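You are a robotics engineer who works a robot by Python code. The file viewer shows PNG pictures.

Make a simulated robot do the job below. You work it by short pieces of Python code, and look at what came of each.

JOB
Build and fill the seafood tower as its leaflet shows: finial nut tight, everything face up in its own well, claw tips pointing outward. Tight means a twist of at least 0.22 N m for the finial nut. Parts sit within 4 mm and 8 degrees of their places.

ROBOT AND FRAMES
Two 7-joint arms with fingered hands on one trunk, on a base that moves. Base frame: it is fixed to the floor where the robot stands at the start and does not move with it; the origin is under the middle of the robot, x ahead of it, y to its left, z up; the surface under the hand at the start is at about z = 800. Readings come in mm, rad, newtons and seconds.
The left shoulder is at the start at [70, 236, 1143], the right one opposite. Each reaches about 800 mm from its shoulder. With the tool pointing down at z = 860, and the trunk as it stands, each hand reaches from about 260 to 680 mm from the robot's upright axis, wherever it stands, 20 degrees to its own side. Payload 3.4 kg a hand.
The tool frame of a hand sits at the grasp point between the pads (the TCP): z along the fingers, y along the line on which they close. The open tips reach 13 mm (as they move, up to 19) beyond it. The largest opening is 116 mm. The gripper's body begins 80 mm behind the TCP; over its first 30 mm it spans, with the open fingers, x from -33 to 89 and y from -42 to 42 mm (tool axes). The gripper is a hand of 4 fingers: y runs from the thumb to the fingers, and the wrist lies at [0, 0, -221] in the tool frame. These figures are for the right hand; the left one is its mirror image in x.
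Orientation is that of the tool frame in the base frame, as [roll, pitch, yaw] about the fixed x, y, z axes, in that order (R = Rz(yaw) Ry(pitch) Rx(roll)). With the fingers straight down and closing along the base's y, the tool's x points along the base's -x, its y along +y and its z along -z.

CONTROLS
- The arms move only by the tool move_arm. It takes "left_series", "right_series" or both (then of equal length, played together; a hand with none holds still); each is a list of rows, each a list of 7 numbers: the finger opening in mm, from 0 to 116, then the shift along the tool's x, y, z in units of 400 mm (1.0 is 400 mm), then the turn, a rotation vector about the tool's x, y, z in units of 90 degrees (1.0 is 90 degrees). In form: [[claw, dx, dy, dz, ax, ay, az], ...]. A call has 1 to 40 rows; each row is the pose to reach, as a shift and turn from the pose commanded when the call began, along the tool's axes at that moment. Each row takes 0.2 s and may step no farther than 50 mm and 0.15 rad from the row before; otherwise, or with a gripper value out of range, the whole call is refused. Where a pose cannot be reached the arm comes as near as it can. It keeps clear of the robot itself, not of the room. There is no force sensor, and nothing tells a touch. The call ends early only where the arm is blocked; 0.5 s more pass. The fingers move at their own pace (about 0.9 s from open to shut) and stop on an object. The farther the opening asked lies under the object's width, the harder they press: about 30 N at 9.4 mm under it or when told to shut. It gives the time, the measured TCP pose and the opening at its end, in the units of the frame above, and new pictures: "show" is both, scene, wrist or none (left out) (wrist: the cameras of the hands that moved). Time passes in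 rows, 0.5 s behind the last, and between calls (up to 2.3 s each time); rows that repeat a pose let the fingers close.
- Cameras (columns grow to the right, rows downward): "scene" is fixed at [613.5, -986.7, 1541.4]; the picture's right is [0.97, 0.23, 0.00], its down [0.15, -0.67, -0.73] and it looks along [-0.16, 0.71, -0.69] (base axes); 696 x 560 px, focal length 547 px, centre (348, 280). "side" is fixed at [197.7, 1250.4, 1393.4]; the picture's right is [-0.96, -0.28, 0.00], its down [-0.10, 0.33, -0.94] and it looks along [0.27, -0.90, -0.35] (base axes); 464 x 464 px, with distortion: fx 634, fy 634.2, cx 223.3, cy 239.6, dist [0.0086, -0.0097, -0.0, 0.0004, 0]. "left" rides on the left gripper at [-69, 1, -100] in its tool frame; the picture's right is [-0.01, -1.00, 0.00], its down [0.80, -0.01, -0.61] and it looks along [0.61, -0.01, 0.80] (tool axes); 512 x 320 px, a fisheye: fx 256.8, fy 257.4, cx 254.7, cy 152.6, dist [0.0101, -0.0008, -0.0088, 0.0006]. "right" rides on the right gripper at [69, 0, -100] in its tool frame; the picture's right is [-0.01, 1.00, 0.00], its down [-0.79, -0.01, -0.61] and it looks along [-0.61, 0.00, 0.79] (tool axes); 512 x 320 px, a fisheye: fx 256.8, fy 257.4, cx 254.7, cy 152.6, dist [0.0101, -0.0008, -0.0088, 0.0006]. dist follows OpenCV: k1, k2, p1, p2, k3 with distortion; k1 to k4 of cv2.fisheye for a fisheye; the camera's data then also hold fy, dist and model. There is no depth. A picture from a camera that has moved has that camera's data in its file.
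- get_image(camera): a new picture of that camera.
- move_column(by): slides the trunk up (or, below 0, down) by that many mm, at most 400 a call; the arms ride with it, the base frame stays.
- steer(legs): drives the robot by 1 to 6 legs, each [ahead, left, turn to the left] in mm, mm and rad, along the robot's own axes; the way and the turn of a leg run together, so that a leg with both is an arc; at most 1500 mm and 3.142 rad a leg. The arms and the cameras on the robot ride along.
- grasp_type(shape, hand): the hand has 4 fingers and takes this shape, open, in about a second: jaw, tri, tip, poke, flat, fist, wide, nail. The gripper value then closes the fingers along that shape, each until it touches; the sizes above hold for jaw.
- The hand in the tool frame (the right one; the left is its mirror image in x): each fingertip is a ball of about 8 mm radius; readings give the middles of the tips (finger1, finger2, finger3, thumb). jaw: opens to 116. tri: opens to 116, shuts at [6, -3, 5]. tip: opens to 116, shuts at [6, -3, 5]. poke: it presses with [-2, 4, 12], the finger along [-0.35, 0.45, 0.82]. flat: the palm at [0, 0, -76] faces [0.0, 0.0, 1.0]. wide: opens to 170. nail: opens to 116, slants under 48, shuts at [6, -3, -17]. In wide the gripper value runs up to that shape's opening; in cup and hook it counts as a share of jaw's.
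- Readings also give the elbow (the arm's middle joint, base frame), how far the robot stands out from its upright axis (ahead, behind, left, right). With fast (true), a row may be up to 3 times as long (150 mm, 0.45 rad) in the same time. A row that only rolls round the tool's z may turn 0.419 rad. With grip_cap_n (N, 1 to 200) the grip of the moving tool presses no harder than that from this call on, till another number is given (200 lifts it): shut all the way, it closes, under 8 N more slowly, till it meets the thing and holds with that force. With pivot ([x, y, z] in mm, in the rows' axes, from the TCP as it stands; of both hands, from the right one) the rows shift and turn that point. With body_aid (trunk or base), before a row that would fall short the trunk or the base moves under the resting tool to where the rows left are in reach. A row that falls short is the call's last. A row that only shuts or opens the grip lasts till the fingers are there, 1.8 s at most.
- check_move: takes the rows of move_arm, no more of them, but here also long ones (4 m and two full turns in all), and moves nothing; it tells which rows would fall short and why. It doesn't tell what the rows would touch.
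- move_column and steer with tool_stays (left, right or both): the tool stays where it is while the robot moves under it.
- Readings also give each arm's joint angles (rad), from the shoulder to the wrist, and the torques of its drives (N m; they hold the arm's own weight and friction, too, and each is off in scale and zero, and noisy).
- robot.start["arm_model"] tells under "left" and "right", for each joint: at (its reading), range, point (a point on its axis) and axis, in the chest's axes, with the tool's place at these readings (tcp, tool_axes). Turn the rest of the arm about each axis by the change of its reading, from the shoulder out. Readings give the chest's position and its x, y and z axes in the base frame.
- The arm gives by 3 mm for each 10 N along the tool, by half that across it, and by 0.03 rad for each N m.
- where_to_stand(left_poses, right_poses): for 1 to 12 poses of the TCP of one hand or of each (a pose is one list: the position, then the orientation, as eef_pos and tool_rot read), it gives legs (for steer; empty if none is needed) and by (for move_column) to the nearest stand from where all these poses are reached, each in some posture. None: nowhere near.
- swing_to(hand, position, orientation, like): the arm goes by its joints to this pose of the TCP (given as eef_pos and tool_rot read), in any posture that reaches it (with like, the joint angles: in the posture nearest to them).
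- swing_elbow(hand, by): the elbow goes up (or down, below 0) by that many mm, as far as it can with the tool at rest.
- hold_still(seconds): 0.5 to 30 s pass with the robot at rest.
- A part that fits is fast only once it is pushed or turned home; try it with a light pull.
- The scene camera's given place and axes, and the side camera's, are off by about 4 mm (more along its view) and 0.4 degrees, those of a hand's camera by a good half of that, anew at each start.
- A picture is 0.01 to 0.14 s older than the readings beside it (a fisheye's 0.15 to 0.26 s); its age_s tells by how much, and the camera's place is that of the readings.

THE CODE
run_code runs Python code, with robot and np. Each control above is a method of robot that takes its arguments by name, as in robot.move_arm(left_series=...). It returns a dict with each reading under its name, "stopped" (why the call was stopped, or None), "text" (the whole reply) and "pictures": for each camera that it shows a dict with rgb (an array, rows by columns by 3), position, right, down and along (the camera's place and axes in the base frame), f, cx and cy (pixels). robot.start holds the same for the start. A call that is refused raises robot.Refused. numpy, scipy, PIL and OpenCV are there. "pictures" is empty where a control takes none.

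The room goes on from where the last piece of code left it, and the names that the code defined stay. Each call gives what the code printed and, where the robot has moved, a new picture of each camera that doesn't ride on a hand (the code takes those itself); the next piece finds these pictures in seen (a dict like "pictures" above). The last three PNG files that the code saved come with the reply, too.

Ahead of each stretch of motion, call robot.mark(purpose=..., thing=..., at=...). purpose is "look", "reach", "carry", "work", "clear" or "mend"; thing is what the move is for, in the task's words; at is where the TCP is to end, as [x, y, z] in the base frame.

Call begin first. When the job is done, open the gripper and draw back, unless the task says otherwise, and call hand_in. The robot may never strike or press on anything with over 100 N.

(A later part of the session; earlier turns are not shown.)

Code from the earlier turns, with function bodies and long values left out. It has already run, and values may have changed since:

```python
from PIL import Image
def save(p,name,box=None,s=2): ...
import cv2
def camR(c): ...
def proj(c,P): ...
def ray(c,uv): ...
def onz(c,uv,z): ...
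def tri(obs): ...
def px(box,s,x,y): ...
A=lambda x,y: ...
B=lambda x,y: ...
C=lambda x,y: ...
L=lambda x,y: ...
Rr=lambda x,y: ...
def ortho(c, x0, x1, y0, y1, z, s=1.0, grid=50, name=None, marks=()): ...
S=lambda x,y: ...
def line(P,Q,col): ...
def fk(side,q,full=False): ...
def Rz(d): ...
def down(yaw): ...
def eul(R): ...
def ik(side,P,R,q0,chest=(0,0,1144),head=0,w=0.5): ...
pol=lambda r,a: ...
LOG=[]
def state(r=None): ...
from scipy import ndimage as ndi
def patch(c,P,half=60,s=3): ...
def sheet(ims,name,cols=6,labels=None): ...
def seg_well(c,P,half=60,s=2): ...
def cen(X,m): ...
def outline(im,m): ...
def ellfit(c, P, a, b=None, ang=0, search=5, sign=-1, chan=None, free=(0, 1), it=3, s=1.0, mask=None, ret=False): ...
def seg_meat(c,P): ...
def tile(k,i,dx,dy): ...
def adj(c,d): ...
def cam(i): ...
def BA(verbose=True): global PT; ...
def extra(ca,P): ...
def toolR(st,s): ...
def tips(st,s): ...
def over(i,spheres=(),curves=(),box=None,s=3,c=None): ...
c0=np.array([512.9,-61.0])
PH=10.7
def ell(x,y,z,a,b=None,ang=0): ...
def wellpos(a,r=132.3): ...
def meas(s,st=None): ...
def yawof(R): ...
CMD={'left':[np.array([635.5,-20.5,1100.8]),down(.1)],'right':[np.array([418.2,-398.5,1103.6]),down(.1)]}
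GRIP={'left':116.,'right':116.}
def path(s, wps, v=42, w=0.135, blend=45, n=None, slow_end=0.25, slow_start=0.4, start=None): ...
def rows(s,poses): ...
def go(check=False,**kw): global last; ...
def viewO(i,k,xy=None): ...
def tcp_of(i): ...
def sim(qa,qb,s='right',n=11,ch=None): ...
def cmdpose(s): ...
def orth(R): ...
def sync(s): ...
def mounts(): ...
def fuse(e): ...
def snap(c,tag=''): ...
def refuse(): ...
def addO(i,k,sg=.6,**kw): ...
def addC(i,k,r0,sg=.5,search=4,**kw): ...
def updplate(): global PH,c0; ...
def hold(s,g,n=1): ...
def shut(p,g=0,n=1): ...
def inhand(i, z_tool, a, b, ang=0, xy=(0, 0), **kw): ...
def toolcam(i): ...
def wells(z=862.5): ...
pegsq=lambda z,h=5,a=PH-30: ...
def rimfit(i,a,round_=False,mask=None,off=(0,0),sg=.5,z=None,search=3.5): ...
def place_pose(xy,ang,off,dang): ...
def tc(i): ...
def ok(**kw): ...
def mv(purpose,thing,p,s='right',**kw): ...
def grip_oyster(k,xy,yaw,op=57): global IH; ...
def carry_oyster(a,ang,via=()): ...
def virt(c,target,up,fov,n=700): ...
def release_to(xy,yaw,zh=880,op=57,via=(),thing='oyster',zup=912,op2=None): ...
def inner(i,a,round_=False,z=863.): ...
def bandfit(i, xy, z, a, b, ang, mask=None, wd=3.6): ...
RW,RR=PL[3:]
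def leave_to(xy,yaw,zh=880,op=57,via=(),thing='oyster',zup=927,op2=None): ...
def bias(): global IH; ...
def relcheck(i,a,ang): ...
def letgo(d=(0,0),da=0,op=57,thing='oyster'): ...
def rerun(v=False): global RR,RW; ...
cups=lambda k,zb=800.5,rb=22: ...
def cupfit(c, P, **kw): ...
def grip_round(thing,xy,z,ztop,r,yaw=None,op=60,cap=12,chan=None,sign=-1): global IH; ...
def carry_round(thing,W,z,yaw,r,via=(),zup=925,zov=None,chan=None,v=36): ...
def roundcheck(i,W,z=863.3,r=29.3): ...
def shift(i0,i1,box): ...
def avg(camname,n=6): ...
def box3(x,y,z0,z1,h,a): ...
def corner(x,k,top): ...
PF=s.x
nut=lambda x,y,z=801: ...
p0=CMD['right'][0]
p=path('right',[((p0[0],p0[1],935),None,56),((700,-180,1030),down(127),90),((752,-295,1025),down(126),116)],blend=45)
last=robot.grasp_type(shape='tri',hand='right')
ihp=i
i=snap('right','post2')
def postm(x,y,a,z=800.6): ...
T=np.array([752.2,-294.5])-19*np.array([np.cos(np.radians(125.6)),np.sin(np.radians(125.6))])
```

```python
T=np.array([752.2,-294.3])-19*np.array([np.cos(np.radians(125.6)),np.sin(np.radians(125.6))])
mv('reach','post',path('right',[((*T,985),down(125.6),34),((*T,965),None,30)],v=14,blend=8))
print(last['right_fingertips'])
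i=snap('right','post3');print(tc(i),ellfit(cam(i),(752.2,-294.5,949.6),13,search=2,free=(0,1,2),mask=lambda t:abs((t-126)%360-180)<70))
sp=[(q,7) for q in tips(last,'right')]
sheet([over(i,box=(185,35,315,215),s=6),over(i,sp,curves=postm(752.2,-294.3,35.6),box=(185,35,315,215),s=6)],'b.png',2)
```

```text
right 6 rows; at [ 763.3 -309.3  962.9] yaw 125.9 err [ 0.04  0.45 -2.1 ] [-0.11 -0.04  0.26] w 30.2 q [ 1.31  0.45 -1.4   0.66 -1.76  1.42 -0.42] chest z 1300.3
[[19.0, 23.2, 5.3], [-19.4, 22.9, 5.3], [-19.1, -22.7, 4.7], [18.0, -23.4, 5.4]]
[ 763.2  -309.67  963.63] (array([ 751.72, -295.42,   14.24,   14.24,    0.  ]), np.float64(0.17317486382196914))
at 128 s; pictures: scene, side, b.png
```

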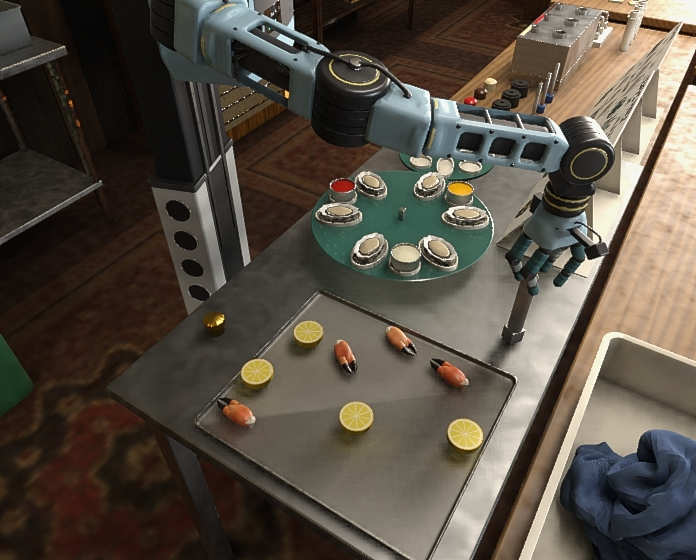

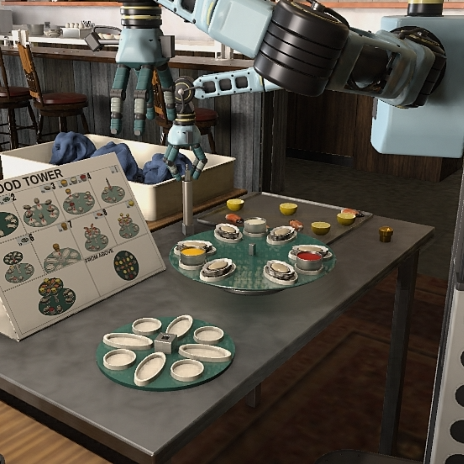

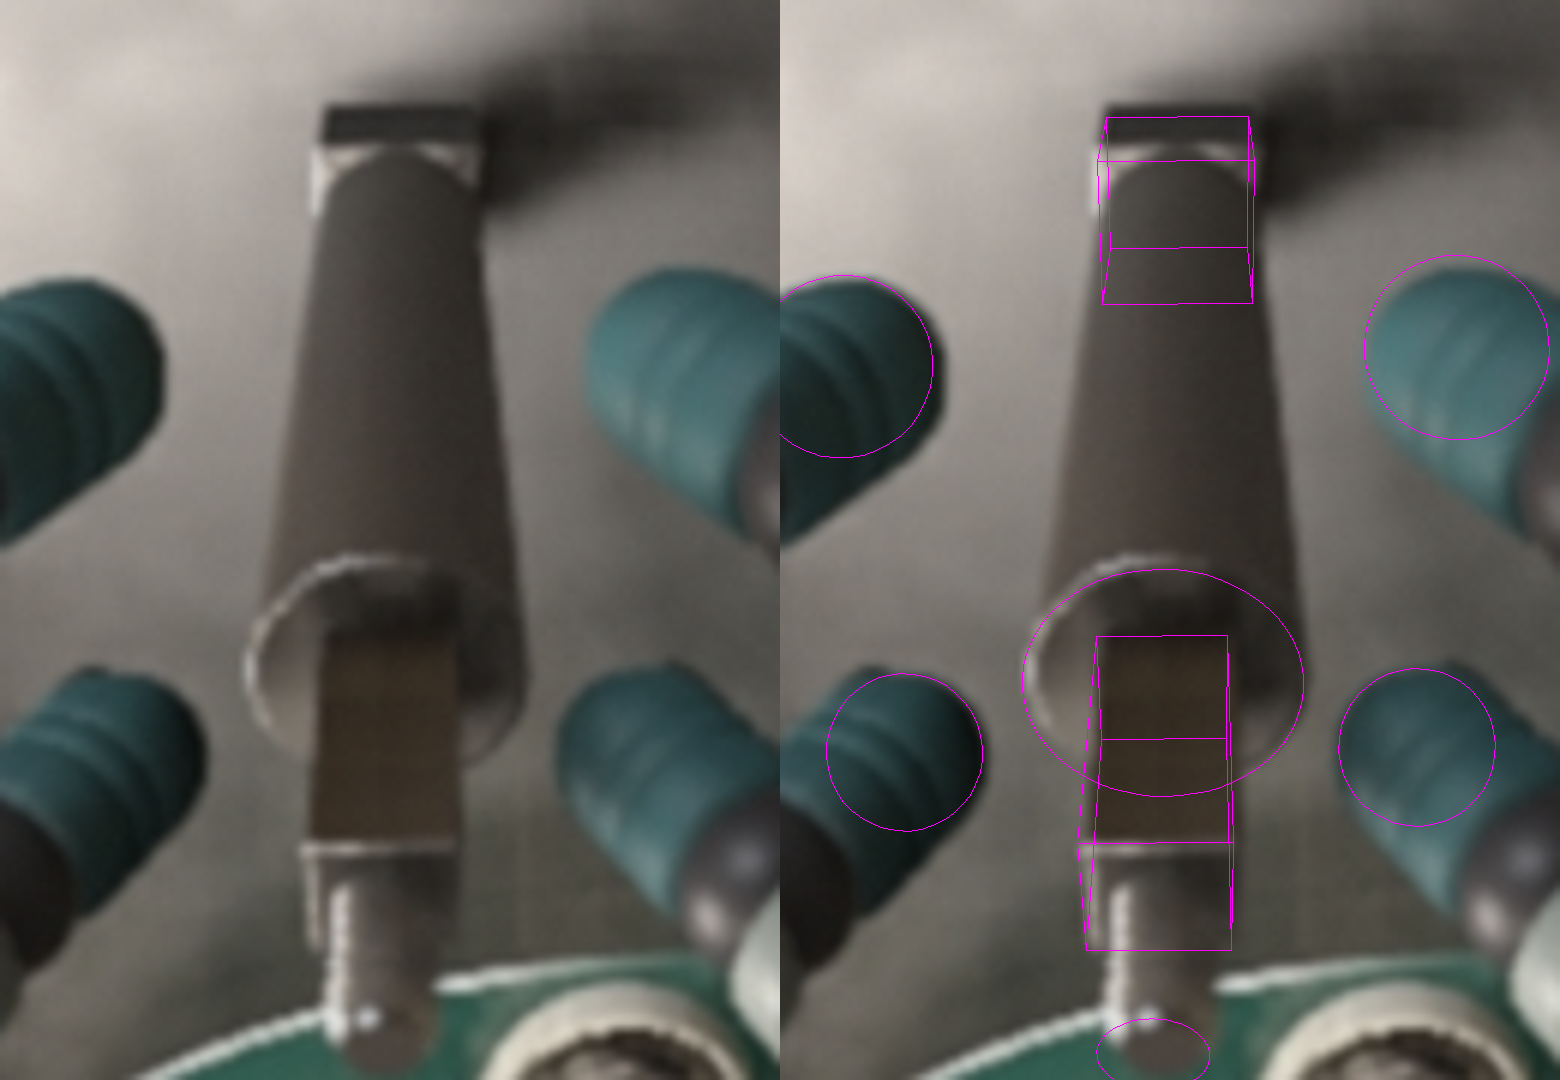

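```python
mv('reach','post',hold('right',0),grip_cap_n=7)
print(last['right_fingertips'])
i=snap('right','post4')
sheet([over(i,box=(185,35,315,215),s=6),over(i,curves=postm(752.2,-294.3,35.6),box=(185,35,315,215),s=6)],'b.png',2)
```

```text
right 1 rows; at [ 762.9 -309.4  962.7] yaw 125.9 err [-0.36  0.35 -2.3 ] [-0.11 -0.04  0.26] w 1.9 q [ 1.31  0.46 -1.4   0.67 -1.76  1.42 -0.41] chest z 1300.3
[[19.6, 6.2, 4.0], [-19.9, 12.8, 4.9], [-19.0, -11.1, 4.4], [17.9, -4.8, 3.6]]
at 131 s; pictures: scene, side, b.png
```

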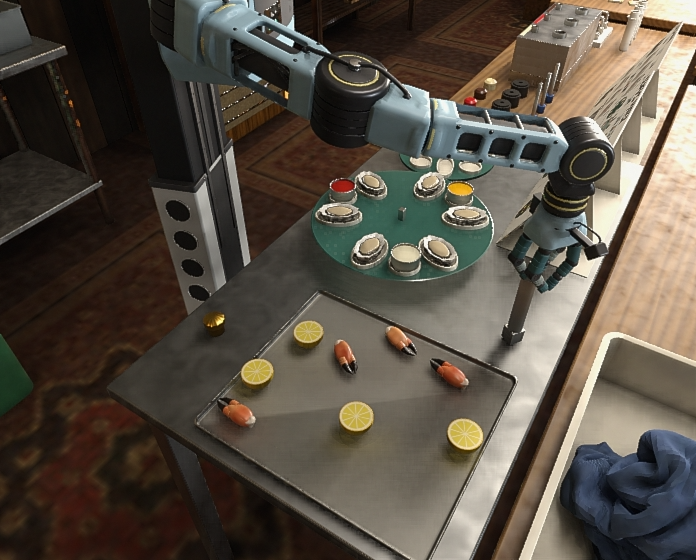

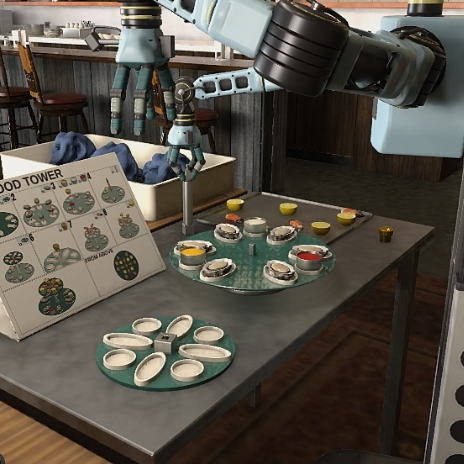

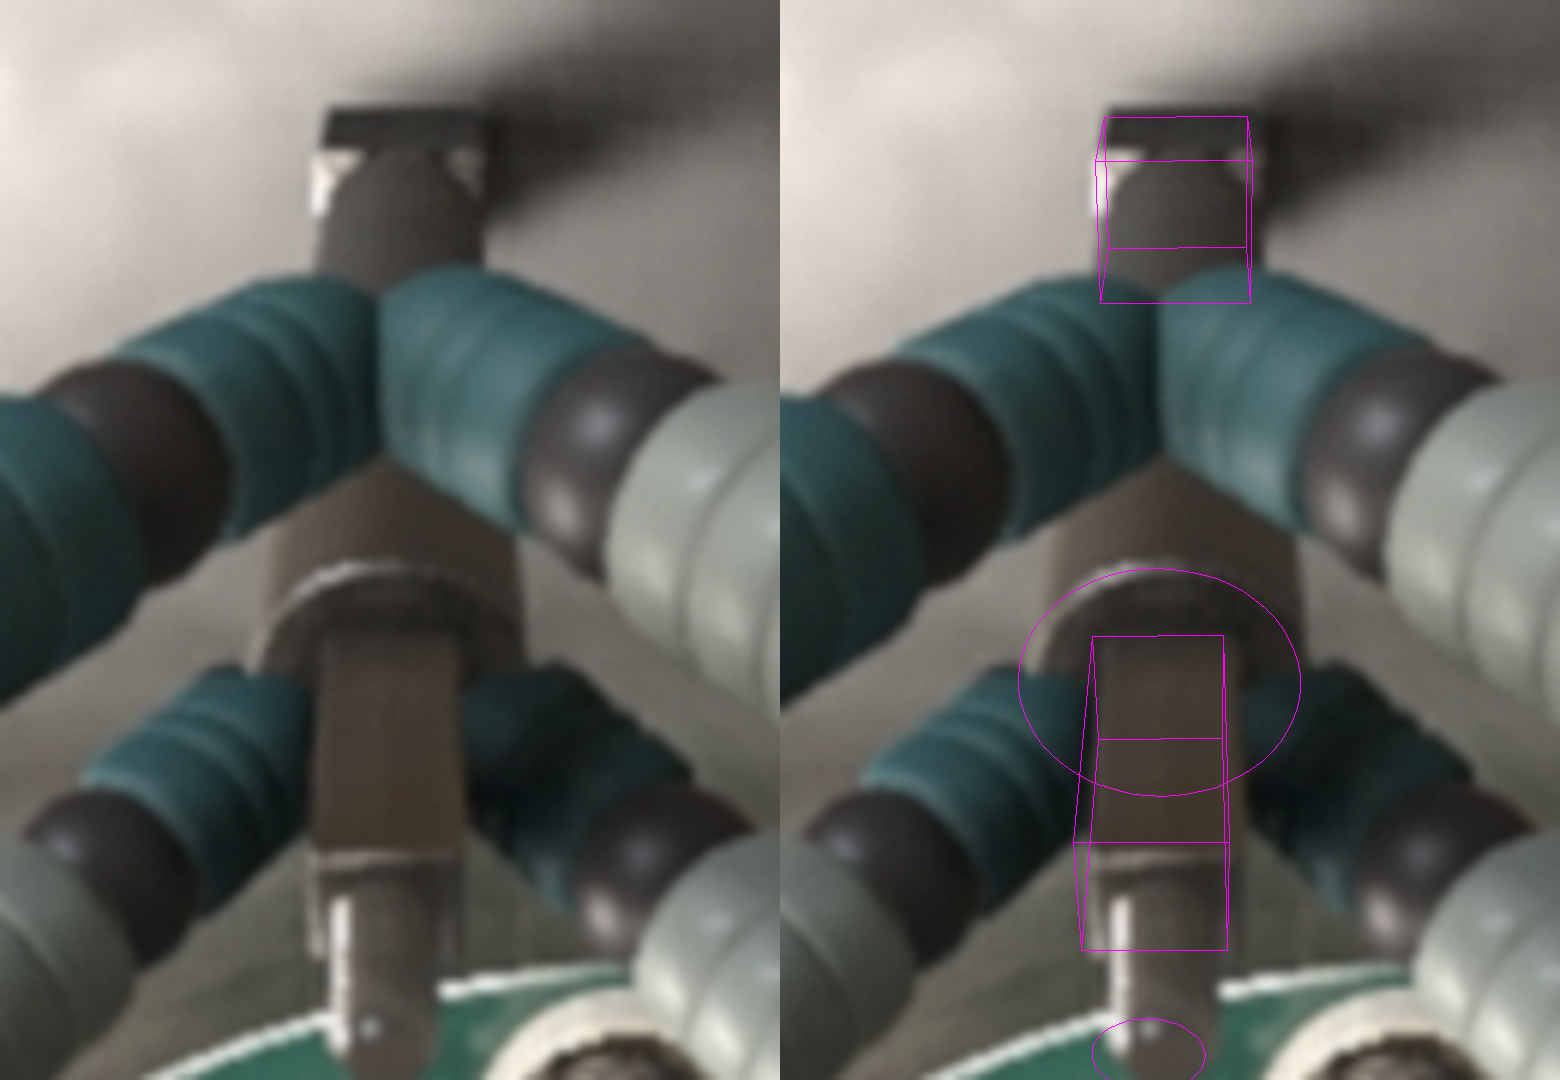

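```python
i0=i;p0=CMD['right'][0]
mv('carry','post',hold('right',0)+path('right',[((p0[0],p0[1],p0[2]+14),None,0)],v=7),grip_cap_n=30)
print(last['right_fingertips'],last['right_joint torques'])
i=snap('right','post5');print(shift(i0,i,(235,48,270,75)),shift(i0,i,(232,140,268,200)))
k=snap('side');ks=snap('scene')
sheet([over(i,box=(185,35,315,215),s=5),over(k,box=(165,130,215,245),s=8),over(ks,box=(490,240,560,355),s=8)],'b.png',3)
```

```text
right 6 rows; at [ 762.4 -310.   977. ] yaw 125.9 err [-0.86 -0.25 -2.  ] [-0.21 -0.11  0.26] w 1.9 q [ 1.33  0.48 -1.4   0.72 -1.76  1.44 -0.39] chest z 1300.3
[[18.9, 6.4, 4.6], [-19.1, 10.5, 4.2], [-19.0, -10.1, 3.4], [17.7, -3.0, 2.8]] [16.34, 1.62, 4.46, 1.09, 0.07, 0.09, 0.05]
(array([-0.21, -0.44], dtype=float32), 0.884) (array([-0.44,  0.04], dtype=float32), 0.797)
at 132 s; pictures: scene, side, b.png
```

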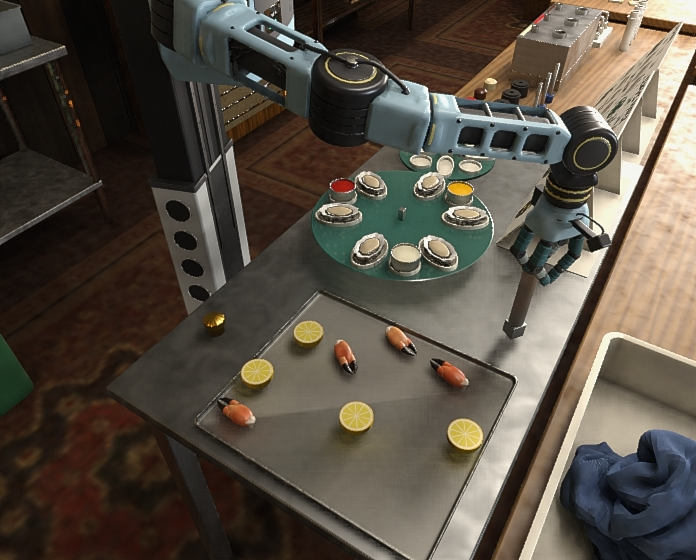

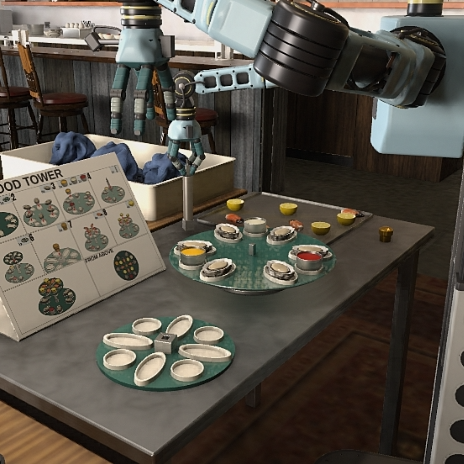

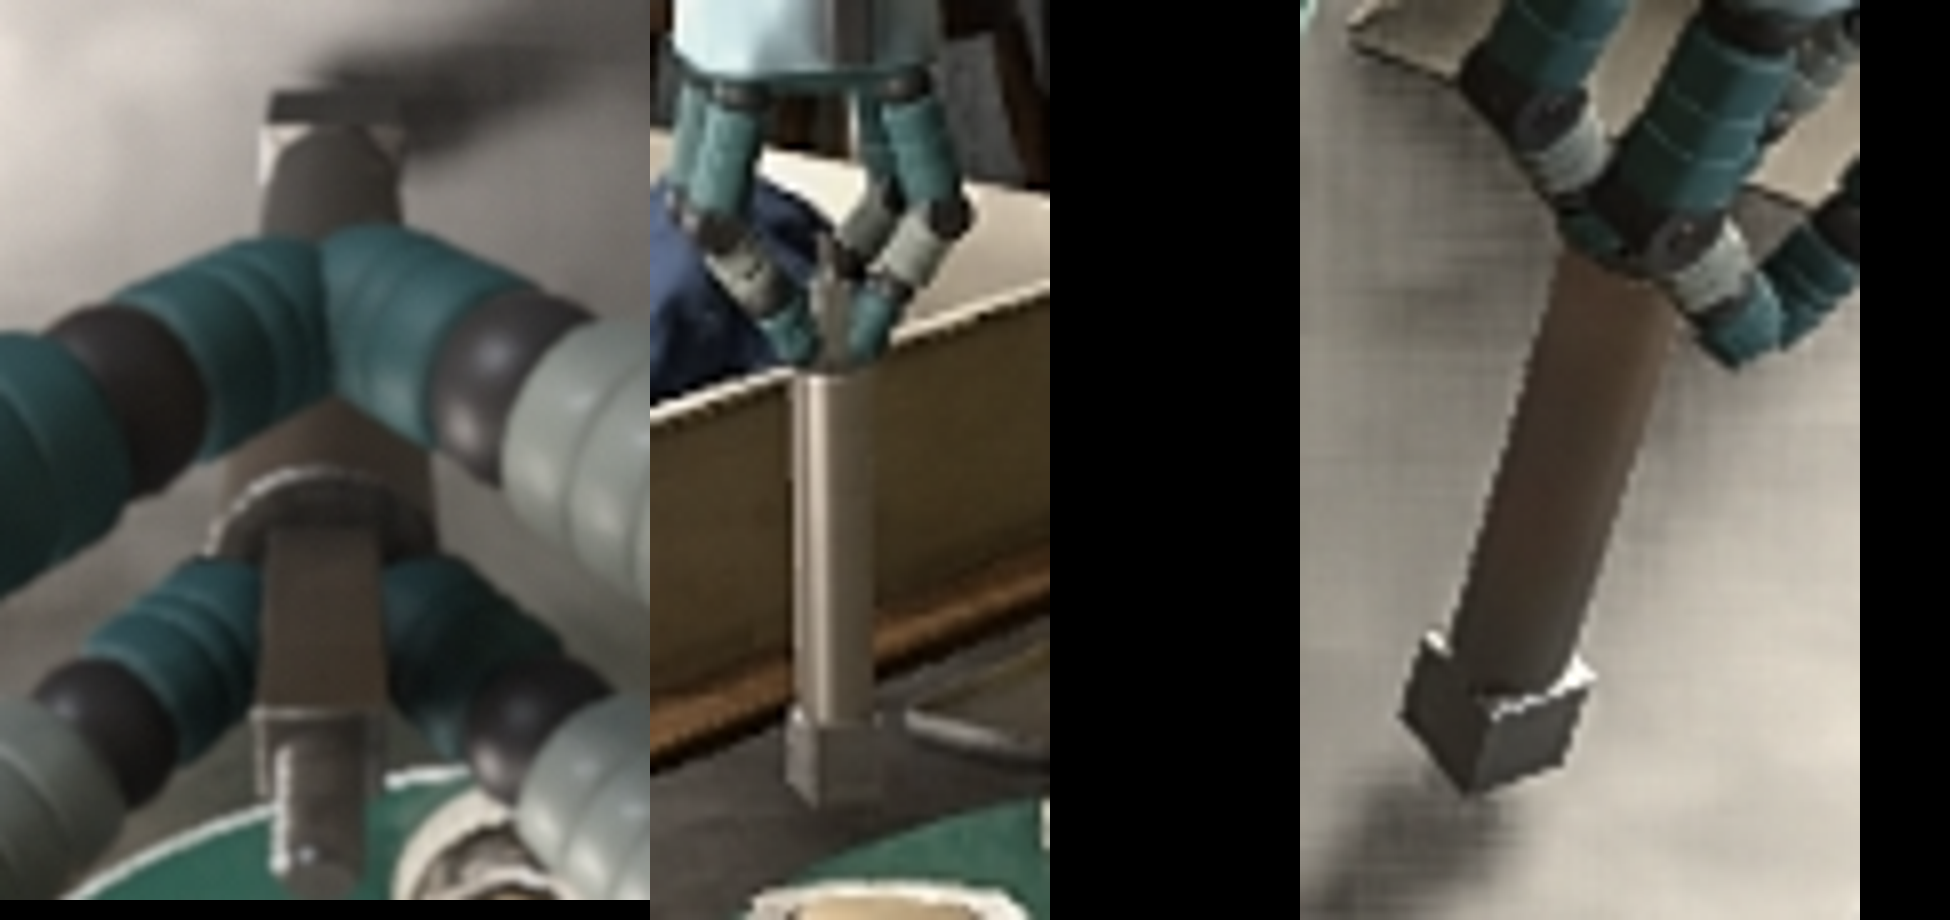

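```python
i5p=i;p0=CMD['right'][0];YP=PH+150
u=np.array([np.cos(np.radians(YP)),np.sin(np.radians(YP))]);T=c0-19*u
mv('carry','post',path('right',[((p0[0]-5,p0[1]+5,1082),None,0),((*T,1088),down(YP),0),((*T,1076),None,0)],v=30,w=.1,blend=50,slow_start=.25,slow_end=.12))
print(last['right_fingertips'])
i=avg('right',4);print(shift(i5p,i,(235,48,270,75)),shift(i5p,i,(232,140,268,200)),tc(i))
k=avg('side');ks=avg('scene');ih1,k1,ks1=i,k,ks
peg=lambda:box3(*c0,855,879,5.9,YP)
sheet([over(i,box=(225,25,280,90),s=12),over(i,curves=peg(),box=(225,25,280,90),s=12)],'a.png',2)
sheet([over(k,box=(228,150,278,265),s=8),over(ks,box=(380,110,440,230),s=8)],'b.png',2)
Image.fromarray(over(i,curves=wells(863.3),s=2.5)).save('c.png')
```

```text
right 17 rows; at [ 531.1  -66.  1075.2] yaw 160.8 err [-0.78  2.94 -0.8 ] [-0.04 -0.23  0.07] w 1.9 q [ 1.39  0.53 -1.4   1.98 -1.69  1.71  0.2 ] chest z 1300.3
[[18.9, 6.4, 4.6], [-19.1, 10.5, 4.2], [-19.0, -10.1, 3.4], [17.7, -3.0, 2.8]]
(array([ 2.63, -0.09], dtype=float32), 0.397) (array([ 4.39, -1.72], dtype=float32), 0.667) [ 531.46  -67.22 1075.09]
at 136 s; pictures: scene, side, a.png, b.png, c.png
```

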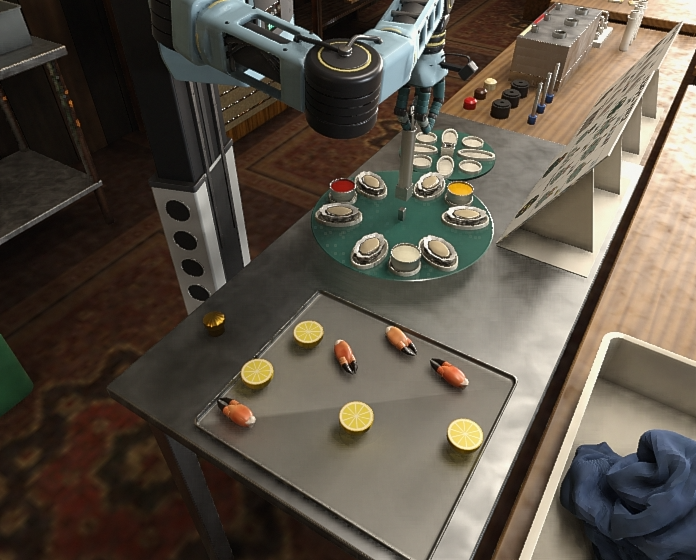

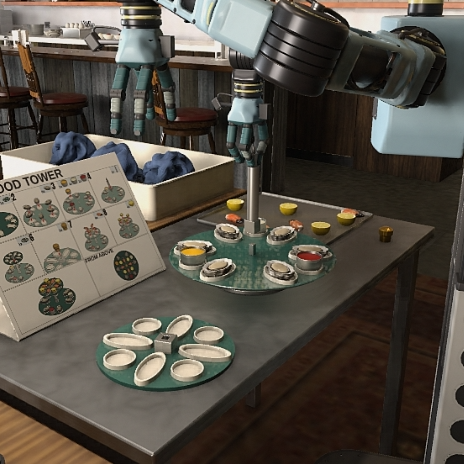

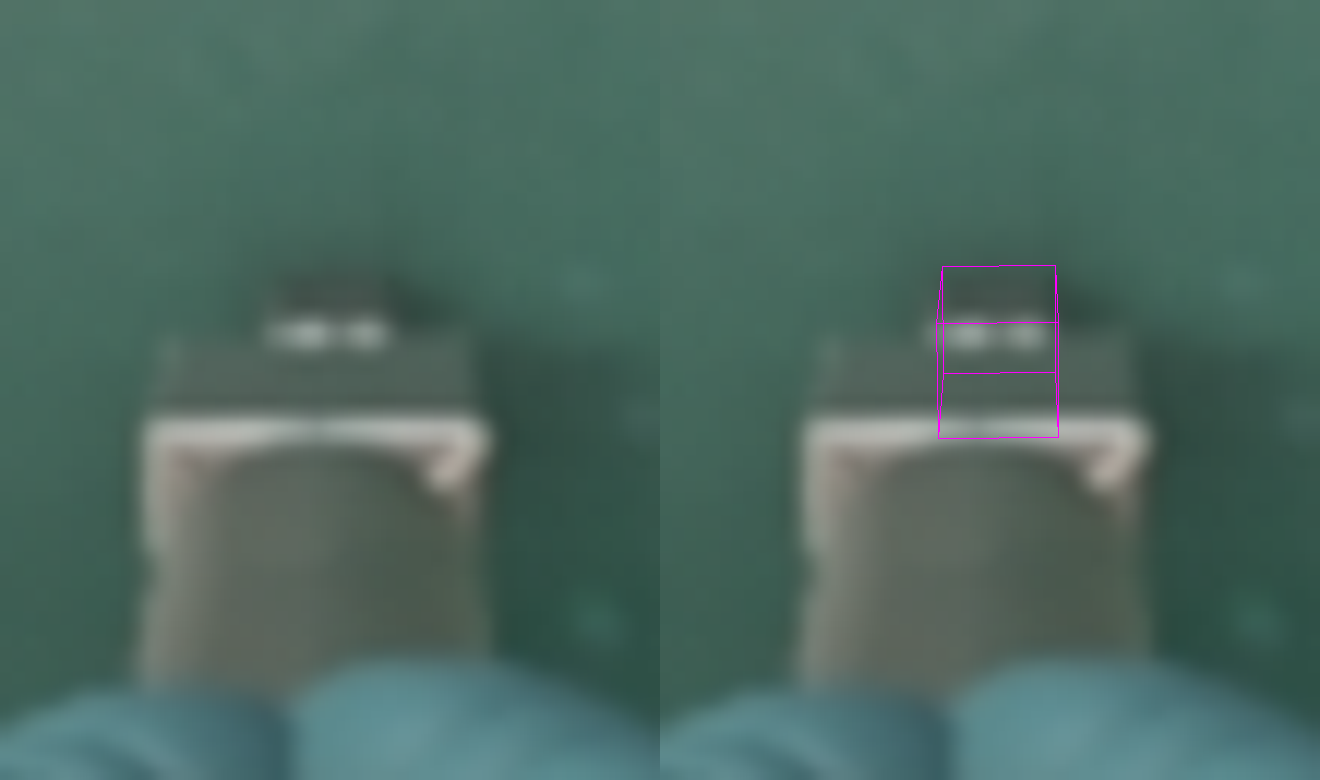

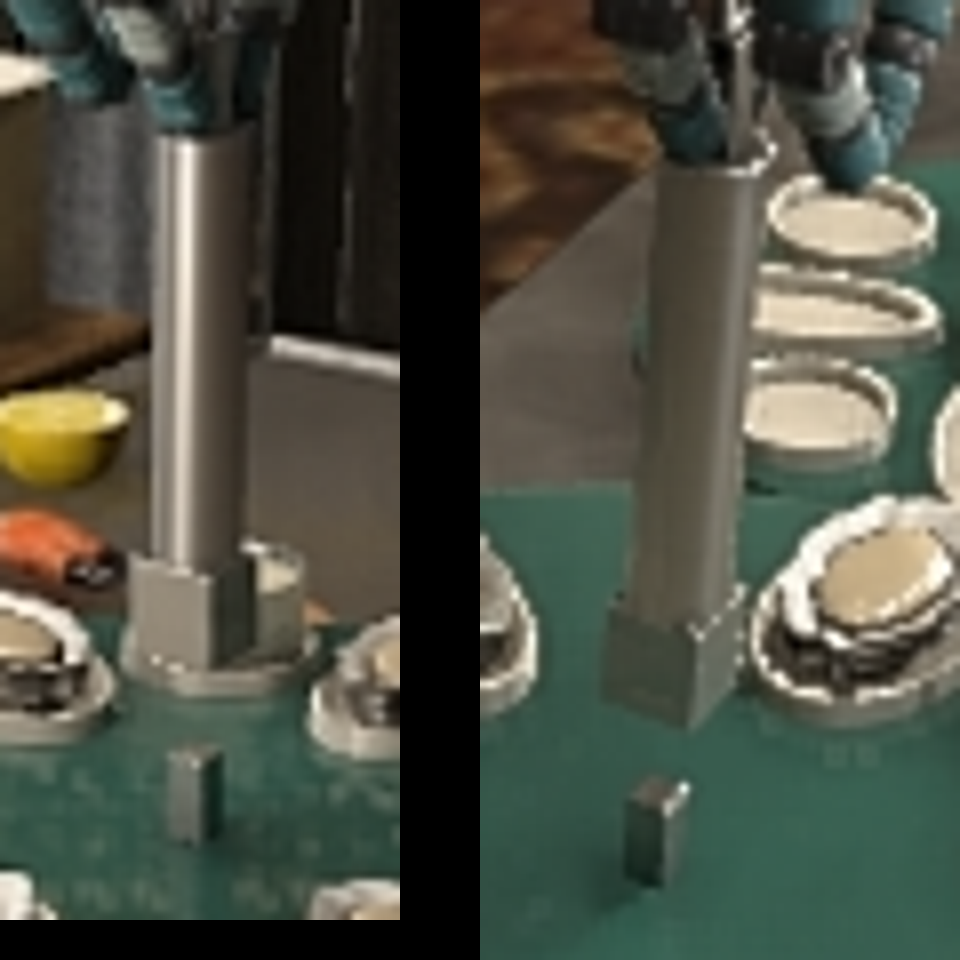

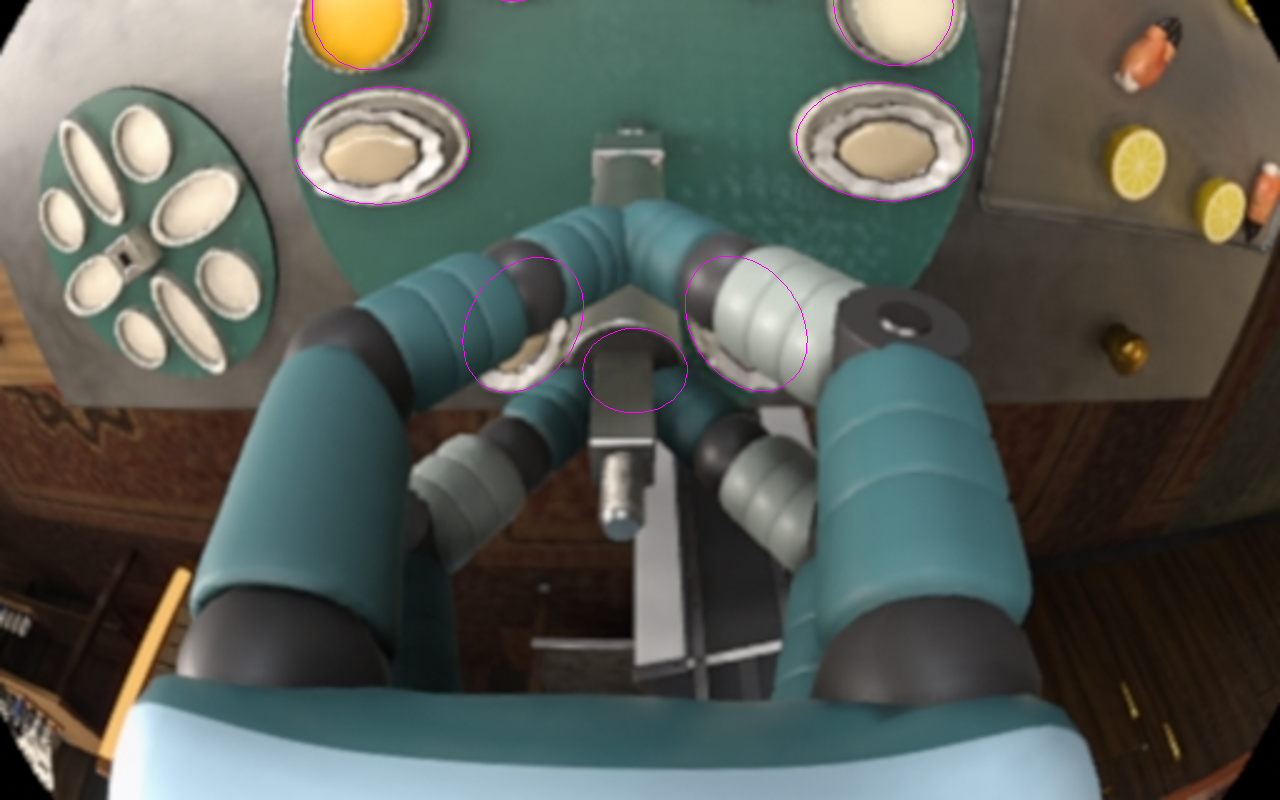

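```python
c=cam(ih1);v=np.array([-u[1],u[0]]);zb=tc(ih1)[2]-163
f=lambda x,y,z:onz(c,px((225,25),12,x,y),z)[:2]
ft=f(316.5,416,zb+26.5)+12.5*u;fb=f(316,338,zb)+12.5*u;pt=f(328,319,879)+5.9*u;pb=f(326,270,855)+5.9*u
print('foot',ft,fb,'peg',pt,pb,'width',np.linalg.norm(f(145,440,zb+26.5)-f(488,440,zb+26.5)),np.linalg.norm(f(267,332,879)-f(389,332,879)))
print('foot-peg along u,v',(ft-pt)@u,(ft-pt)@v,(fb-pb)@u,(fb-pb)@v)
FX=ft
m=box3(*FX,zb,zb+26.5,12.5,YP)+box3(*pt,855,879,5.9,YP)
sheet([over(k1,box=(238,214,266,260),s=20),over(k1,curves=m,box=(238,214,266,260),s=20)],'a.png',2)
sheet([over(ks1,box=(390,178,418,226),s=20),over(ks1,curves=m,box=(390,178,418,226),s=20)],'b.png',2)
```

```text
foot [515.7  -61.92] [515.19 -61.38] peg [514.68 -61.94] [513.99 -61.26] width 26.94198837880962 11.813844446097646
foot-peg along u,v -0.9592411489757812 -0.3487388721947491 -1.176367719777041 -0.2911759961983781
at 136 s; pictures: a.png, b.png
```

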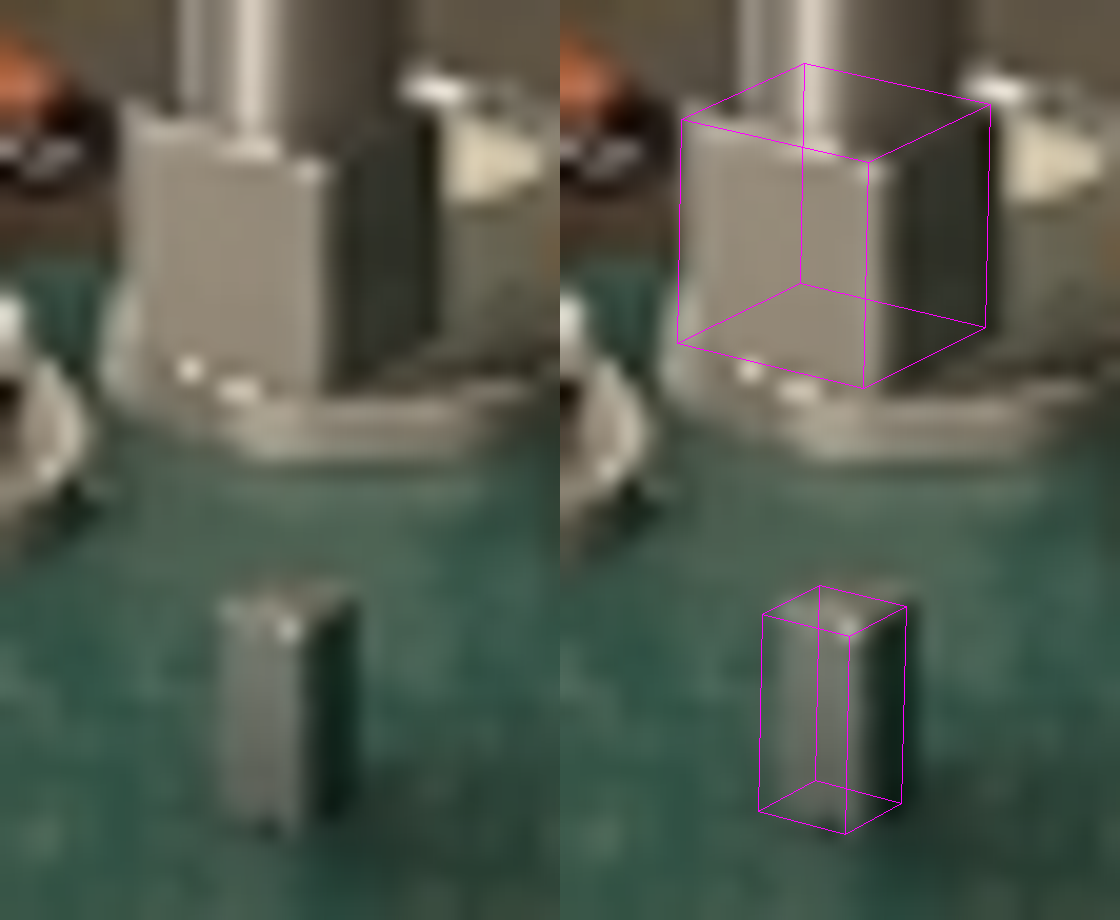

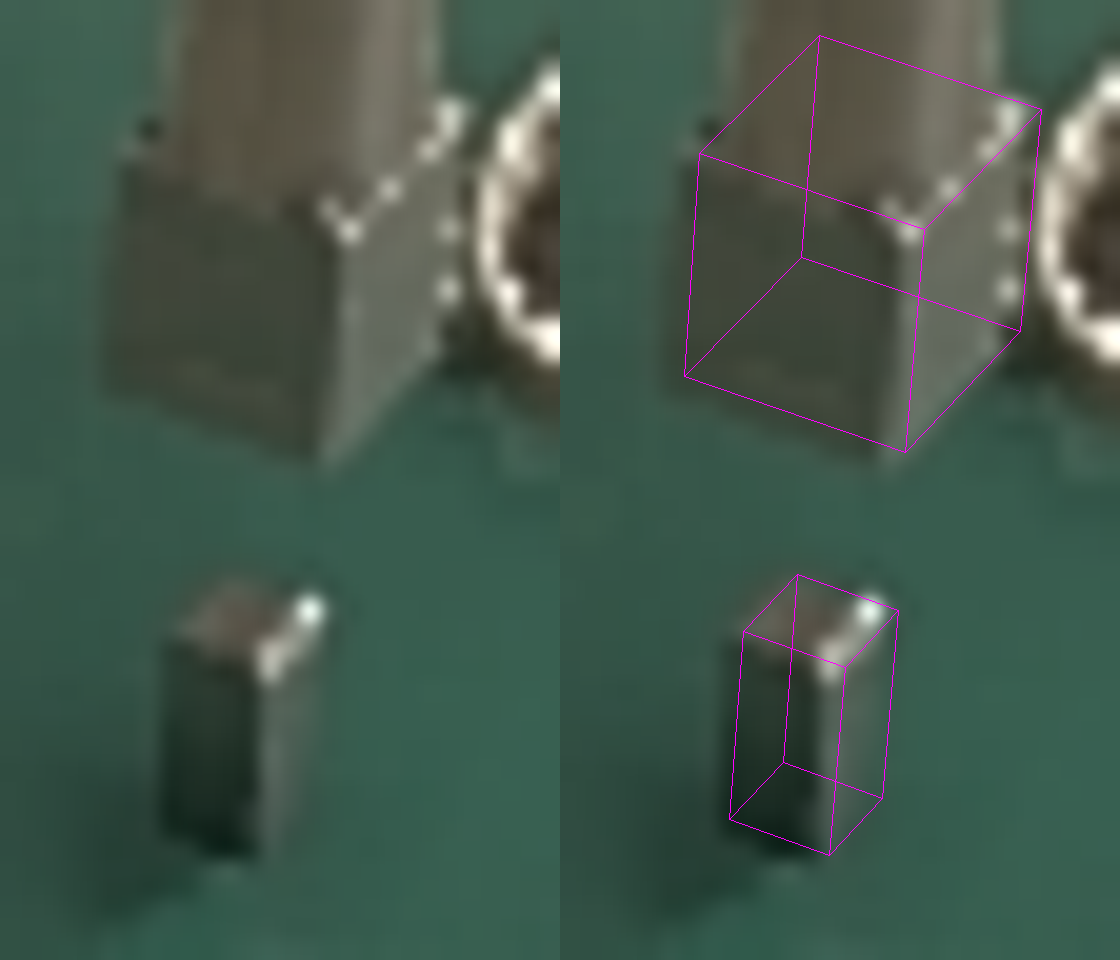

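```python
def edge_rows(i,xs,y0,y1,sign=1,ch=0):
    g=ndi.gaussian_filter(LOG[i]['p']['rgb'][...,ch].astype(float),.5);out=[]
    for x in xs:
        yy=np.arange(y0,y1,.05);pr=ndi.map_coordinates(g,[yy,np.full(len(yy),x)],order=3);d=sign*np.gradient(pr);out.append((x,yy[d.argmax()]))
    return np.array(out)
def edge_cols(i,ys,x0,x1,sign=1,ch=0):
    g=ndi.gaussian_filter(LOG[i]['p']['rgb'][...,ch].astype(float),.5);out=[]
    for y in ys:
        xx=np.arange(x0,x1,.05);pr=ndi.map_coordinates(g,[np.full(len(xx),y),xx],order=3);d=sign*np.gradient(pr);out.append((xx[d.argmax()],y))
    return np.array(out)
def lineang(c,e,z):
    q=np.array([onz(c,p,z)[:2] for p in e]);d=np.linalg.svd(q-q.mean(0))[2][0];return np.degrees(np.arctan2(d[1],d[0]))%90
e=edge_rows(ih1,[239,240,241,242,243,244,258,259,260,261,262,263],56,62);print(e.T,lineang(c,e,zb+26.5),YP%90)
e2=edge_rows(ih1,np.arange(240,258),172,177);print(e2.T[1],lineang(c,e2,zb+176.5))
p0=CMD['right'][0]+[-.87,-.07,0]
```

```text
[[239.   240.   241.   242.   243.   244.   258.   259.   260.   261.   262.   263.  ]
 [ 59.4   59.4   59.4   59.4   59.35  59.35  59.3   59.3   59.3   59.3   59.3   59.4 ]] 70.37143625235191 70.73409022654027
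[175.05 175.   175.05 175.05 175.05 175.05 175.05 175.   175.   175.   175.   175.   175.   174.95 175.   175.   174.95 175.  ] 70.7462470770457
at 136 s; pictures: none, as the robot has not moved
```

```python
mv('carry','post',path('right',[((p0[0],p0[1],1046),None,0)],v=12,slow_end=.2))
ih2=avg('right',4);k2=avg('side');ks2=avg('scene')
def register(ia,ib,pts,half=30,s=1.5):
    # shift of plate features between two hand pictures (true shift of hand = reading - this)
    out=[]
    for P in pts:
        a,_=patch(cam(ia),P,half,s);b,_=patch(cam(ib),P,half,s)
        M=np.eye(2,3,dtype=np.float32)
        m=((a.sum(2)>0)&(b.sum(2)>0)).astype(np.uint8)
        try:
            cc,M=cv2.findTransformECC(a.astype(np.float32).mean(2),b.astype(np.float32).mean(2),M,cv2.MOTION_TRANSLATION,(3,100,1e-5),m,3)
            out.append([-M[1,2]/s,-M[0,2]/s,cc])
        except Exception as ex:out.append([np.nan]*3)
    return np.array(out)
REG=[np.array([*wellpos(PH+60,RW),873.5]),np.array([*wellpos(PH+240,RW),873.5])]
r=register(ih1,ih2,REG);print(r,tc(ih1),tc(ih2))
print('foot in hand',shift(ih1,ih2,(232,56,270,72)))
zb2=tc(ih2)[2]-163
d=r[:,:2].mean(0);ft2=onz(cam(ih2),px((225,25),12,316.5,416)+shift(ih1,ih2,(232,56,270,72))[0],zb2+26.5)[:2]+12.7*u
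print('foot-peg',(ft2-(pt+d))@u,(ft2-(pt+d))@v)
sheet([over(ih2,box=(225,25,280,90),s=12),over(k2,box=(238,221,266,260),s=20),over(ks2,box=(390,187,418,226),s=20)],'a.png',3)
```

```text
right 5 rows; at [ 529.9  -68.9 1045. ] yaw 160.8 err [-1.11  0.11 -1.  ] [-0.01 -0.12  0.07] w 1.9 q [ 1.34  0.53 -1.44  1.98 -1.75  1.66  0.19] chest z 1300.2
[[ 0.37 -2.02  0.97]
 [ 0.32 -1.01  0.97]] [ 531.46  -67.22 1075.09] [ 530.09  -68.52 1045.72]
foot in hand (array([ 0.01, -0.12], dtype=float32), 0.99)
foot-peg 0.9563382513978205 -0.06811447702142262
at 138 s; pictures: scene, side, a.png
```

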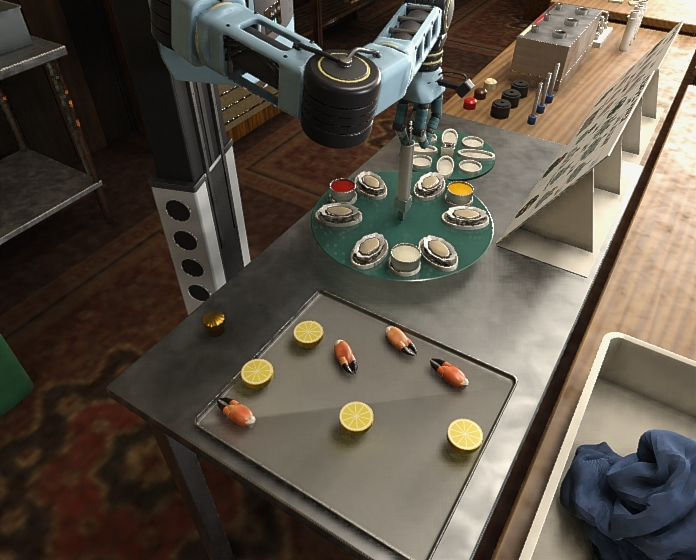

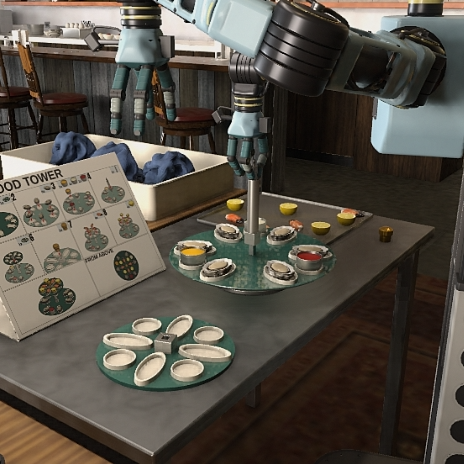

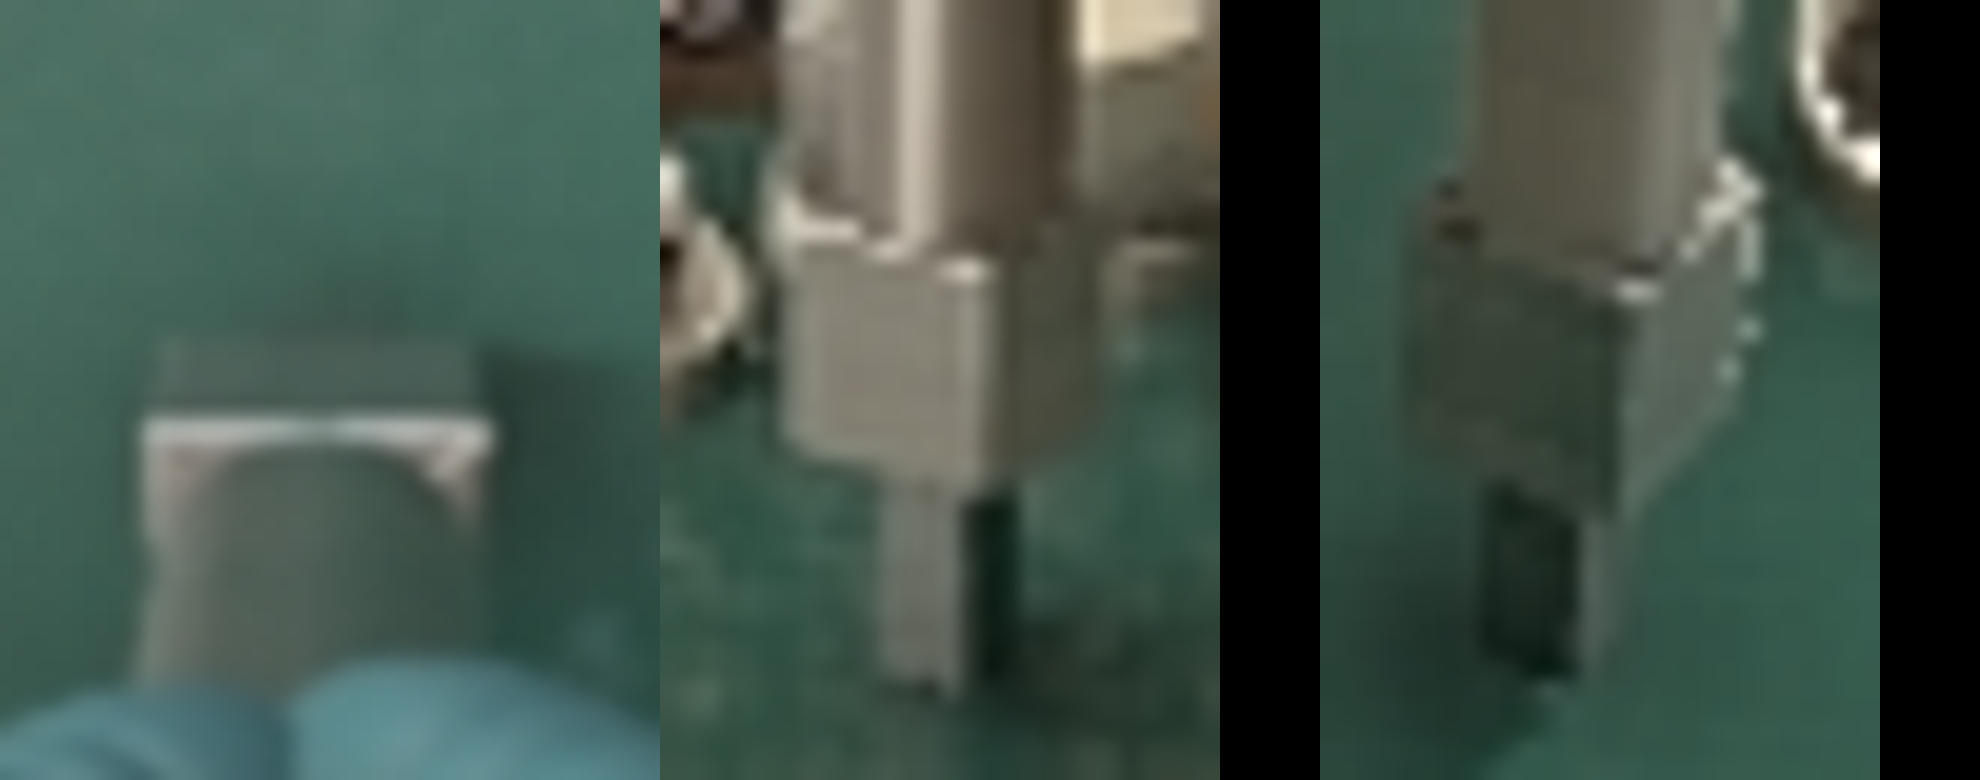

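```python
def lat(i,e,P):
    # lateral offset (mm, to the picture's right) of vertical edge points from the vertical through P
    c=cam(i);d=np.array(P[:2])-c['position'][:2];D=np.linalg.norm(d);d/=D;n=np.array([d[1],-d[0]])
    o=[]
    for p in e:
        r=ray(c,p);o.append(D*(r[:2]@n)/(r[:2]@d))
    return np.array(o),n
def prof(i,ys,P,ch,rng=26):
    # mean profile across a vertical object, in mm
    c=cam(i);d=np.array(P[:2])-c['position'][:2];d/=np.linalg.norm(d);n=np.array([d[1],-d[0]]);t=np.arange(-rng,rng,.1)
    g=LOG[i]['p']['rgb'].astype(float)@np.array(ch);out=[]
    for z in ys:
        uv=proj(c,np.c_[P[:2]+t[:,None]*n,np.full(len(t),z)]);out.append(ndi.map_coordinates(g,[uv[:,1],uv[:,0]],order=3))
    return t,np.mean(out,0),n
def peaks(t,p,k=4):
    d=np.gradient(ndi.gaussian_filter1d(p,4));a=abs(d);ix=[j for j in range(1,len(t)-1) if a[j]>=a[j-1] and a[j]>a[j+1]]
    ix=sorted(sorted(ix,key=lambda j:-a[j])[:k]);return [(round(t[j],2),round(d[j]*10,1)) for j in ix]
for nm,i_,zf,zp in (('side',k2,np.arange(886,896,.5),np.arange(858,872,.5)),('scene',ks2,np.arange(884,896,.5),np.arange(853,862,.5))):
    for chn,ch in (('R',(1,0,0)),('R-G',(1,-1,0))):
        t,p,n=prof(i_,zf,c0,ch);print(nm,n,chn,'foot',[(float(a),float(b)) for a,b in peaks(t,p)])
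        t,p,n=prof(i_,zp,c0,ch,14);print(nm,chn,'peg ',[(float(a),float(b)) for a,b in peaks(t,p)])
```

```text
side [-0.97 -0.24] R foot [(-25.3, -17.6), (-23.1, 8.5), (-18.3, 27.9), (4.7, -20.2)]
side R peg  [(-7.0, 12.8), (-0.9, 2.9), (2.6, -26.4), (8.8, 12.4)]
side [-0.97 -0.24] R-G foot [(-25.1, -2.2), (-17.5, 2.9), (4.2, -1.1), (18.4, -3.2)]
side R-G peg  [(-7.6, 4.1), (4.2, -2.2), (13.4, 0.1)]
scene [0.99 0.11] R foot [(-18.4, -4.3), (4.7, 15.2), (13.8, 4.2), (16.9, -15.5)]
scene R peg  [(-8.4, -7.2), (-5.7, 2.6), (1.9, 22.3), (5.0, -8.9)]
scene [0.99 0.11] R-G foot [(-18.4, 3.1), (-5.0, -0.4), (17.2, -3.7), (22.1, -0.5)]
scene R-G peg  [(-8.9, 0.9), (-0.6, 0.2), (6.5, -3.3), (13.2, -0.4)]
at 138 s; pictures: none, as the robot has not moved
```

```python
p0=CMD['right'][0]+[.2,0,0];tq0=np.array(last['right_joint torques'])
mv('work','post',path('right',[((p0[0],p0[1],1038),None,0)],v=3))
ih3=avg('right',2);k3=avg('side',3);ks3=avg('scene',3)
print(np.array(last['right_joint torques'])-tq0,last['right_fingertips'],tc(ih3))
print('foot in hand',shift(ih2,ih3,(232,56,270,72)),'top',shift(ih2,ih3,(232,168,268,200)),'side foot',shift(k2,k3,(246,228,260,240)),'side hand',shift(k2,k3,(232,115,264,140)))
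sheet([over(ih3,box=(225,25,280,90),s=12),over(k3,box=(238,221,266,260),s=20),over(ks3,box=(390,187,418,226),s=20)],'a.png',3)
```

```text
right 5 rows; at [ 529.4  -67.3 1036.4] yaw 160.8 err [-1.81  1.71 -1.6 ] [-0.01 -0.12  0.07] w 1.9 q [ 1.33  0.53 -1.45  1.97 -1.77  1.64  0.18] chest z 1300.2
[-0.01 -0.01  0.06 -0.25  0.    0.01 -0.06] [[18.9, 6.4, 4.6], [-19.1, 10.5, 4.2], [-19.0, -10.1, 3.4], [17.7, -3.0, 2.8]] [ 530.01  -68.33 1037.07]
foot in hand (array([ 0.16, -0.12], dtype=float32), 0.972) top (array([0.  , 0.18], dtype=float32), 0.967) side foot (array([0.08, 4.1 ], dtype=float32), 0.974) side hand (array([0.2 , 4.45], dtype=float32), 0.998)
at 139 s; pictures: scene, side, a.png
```

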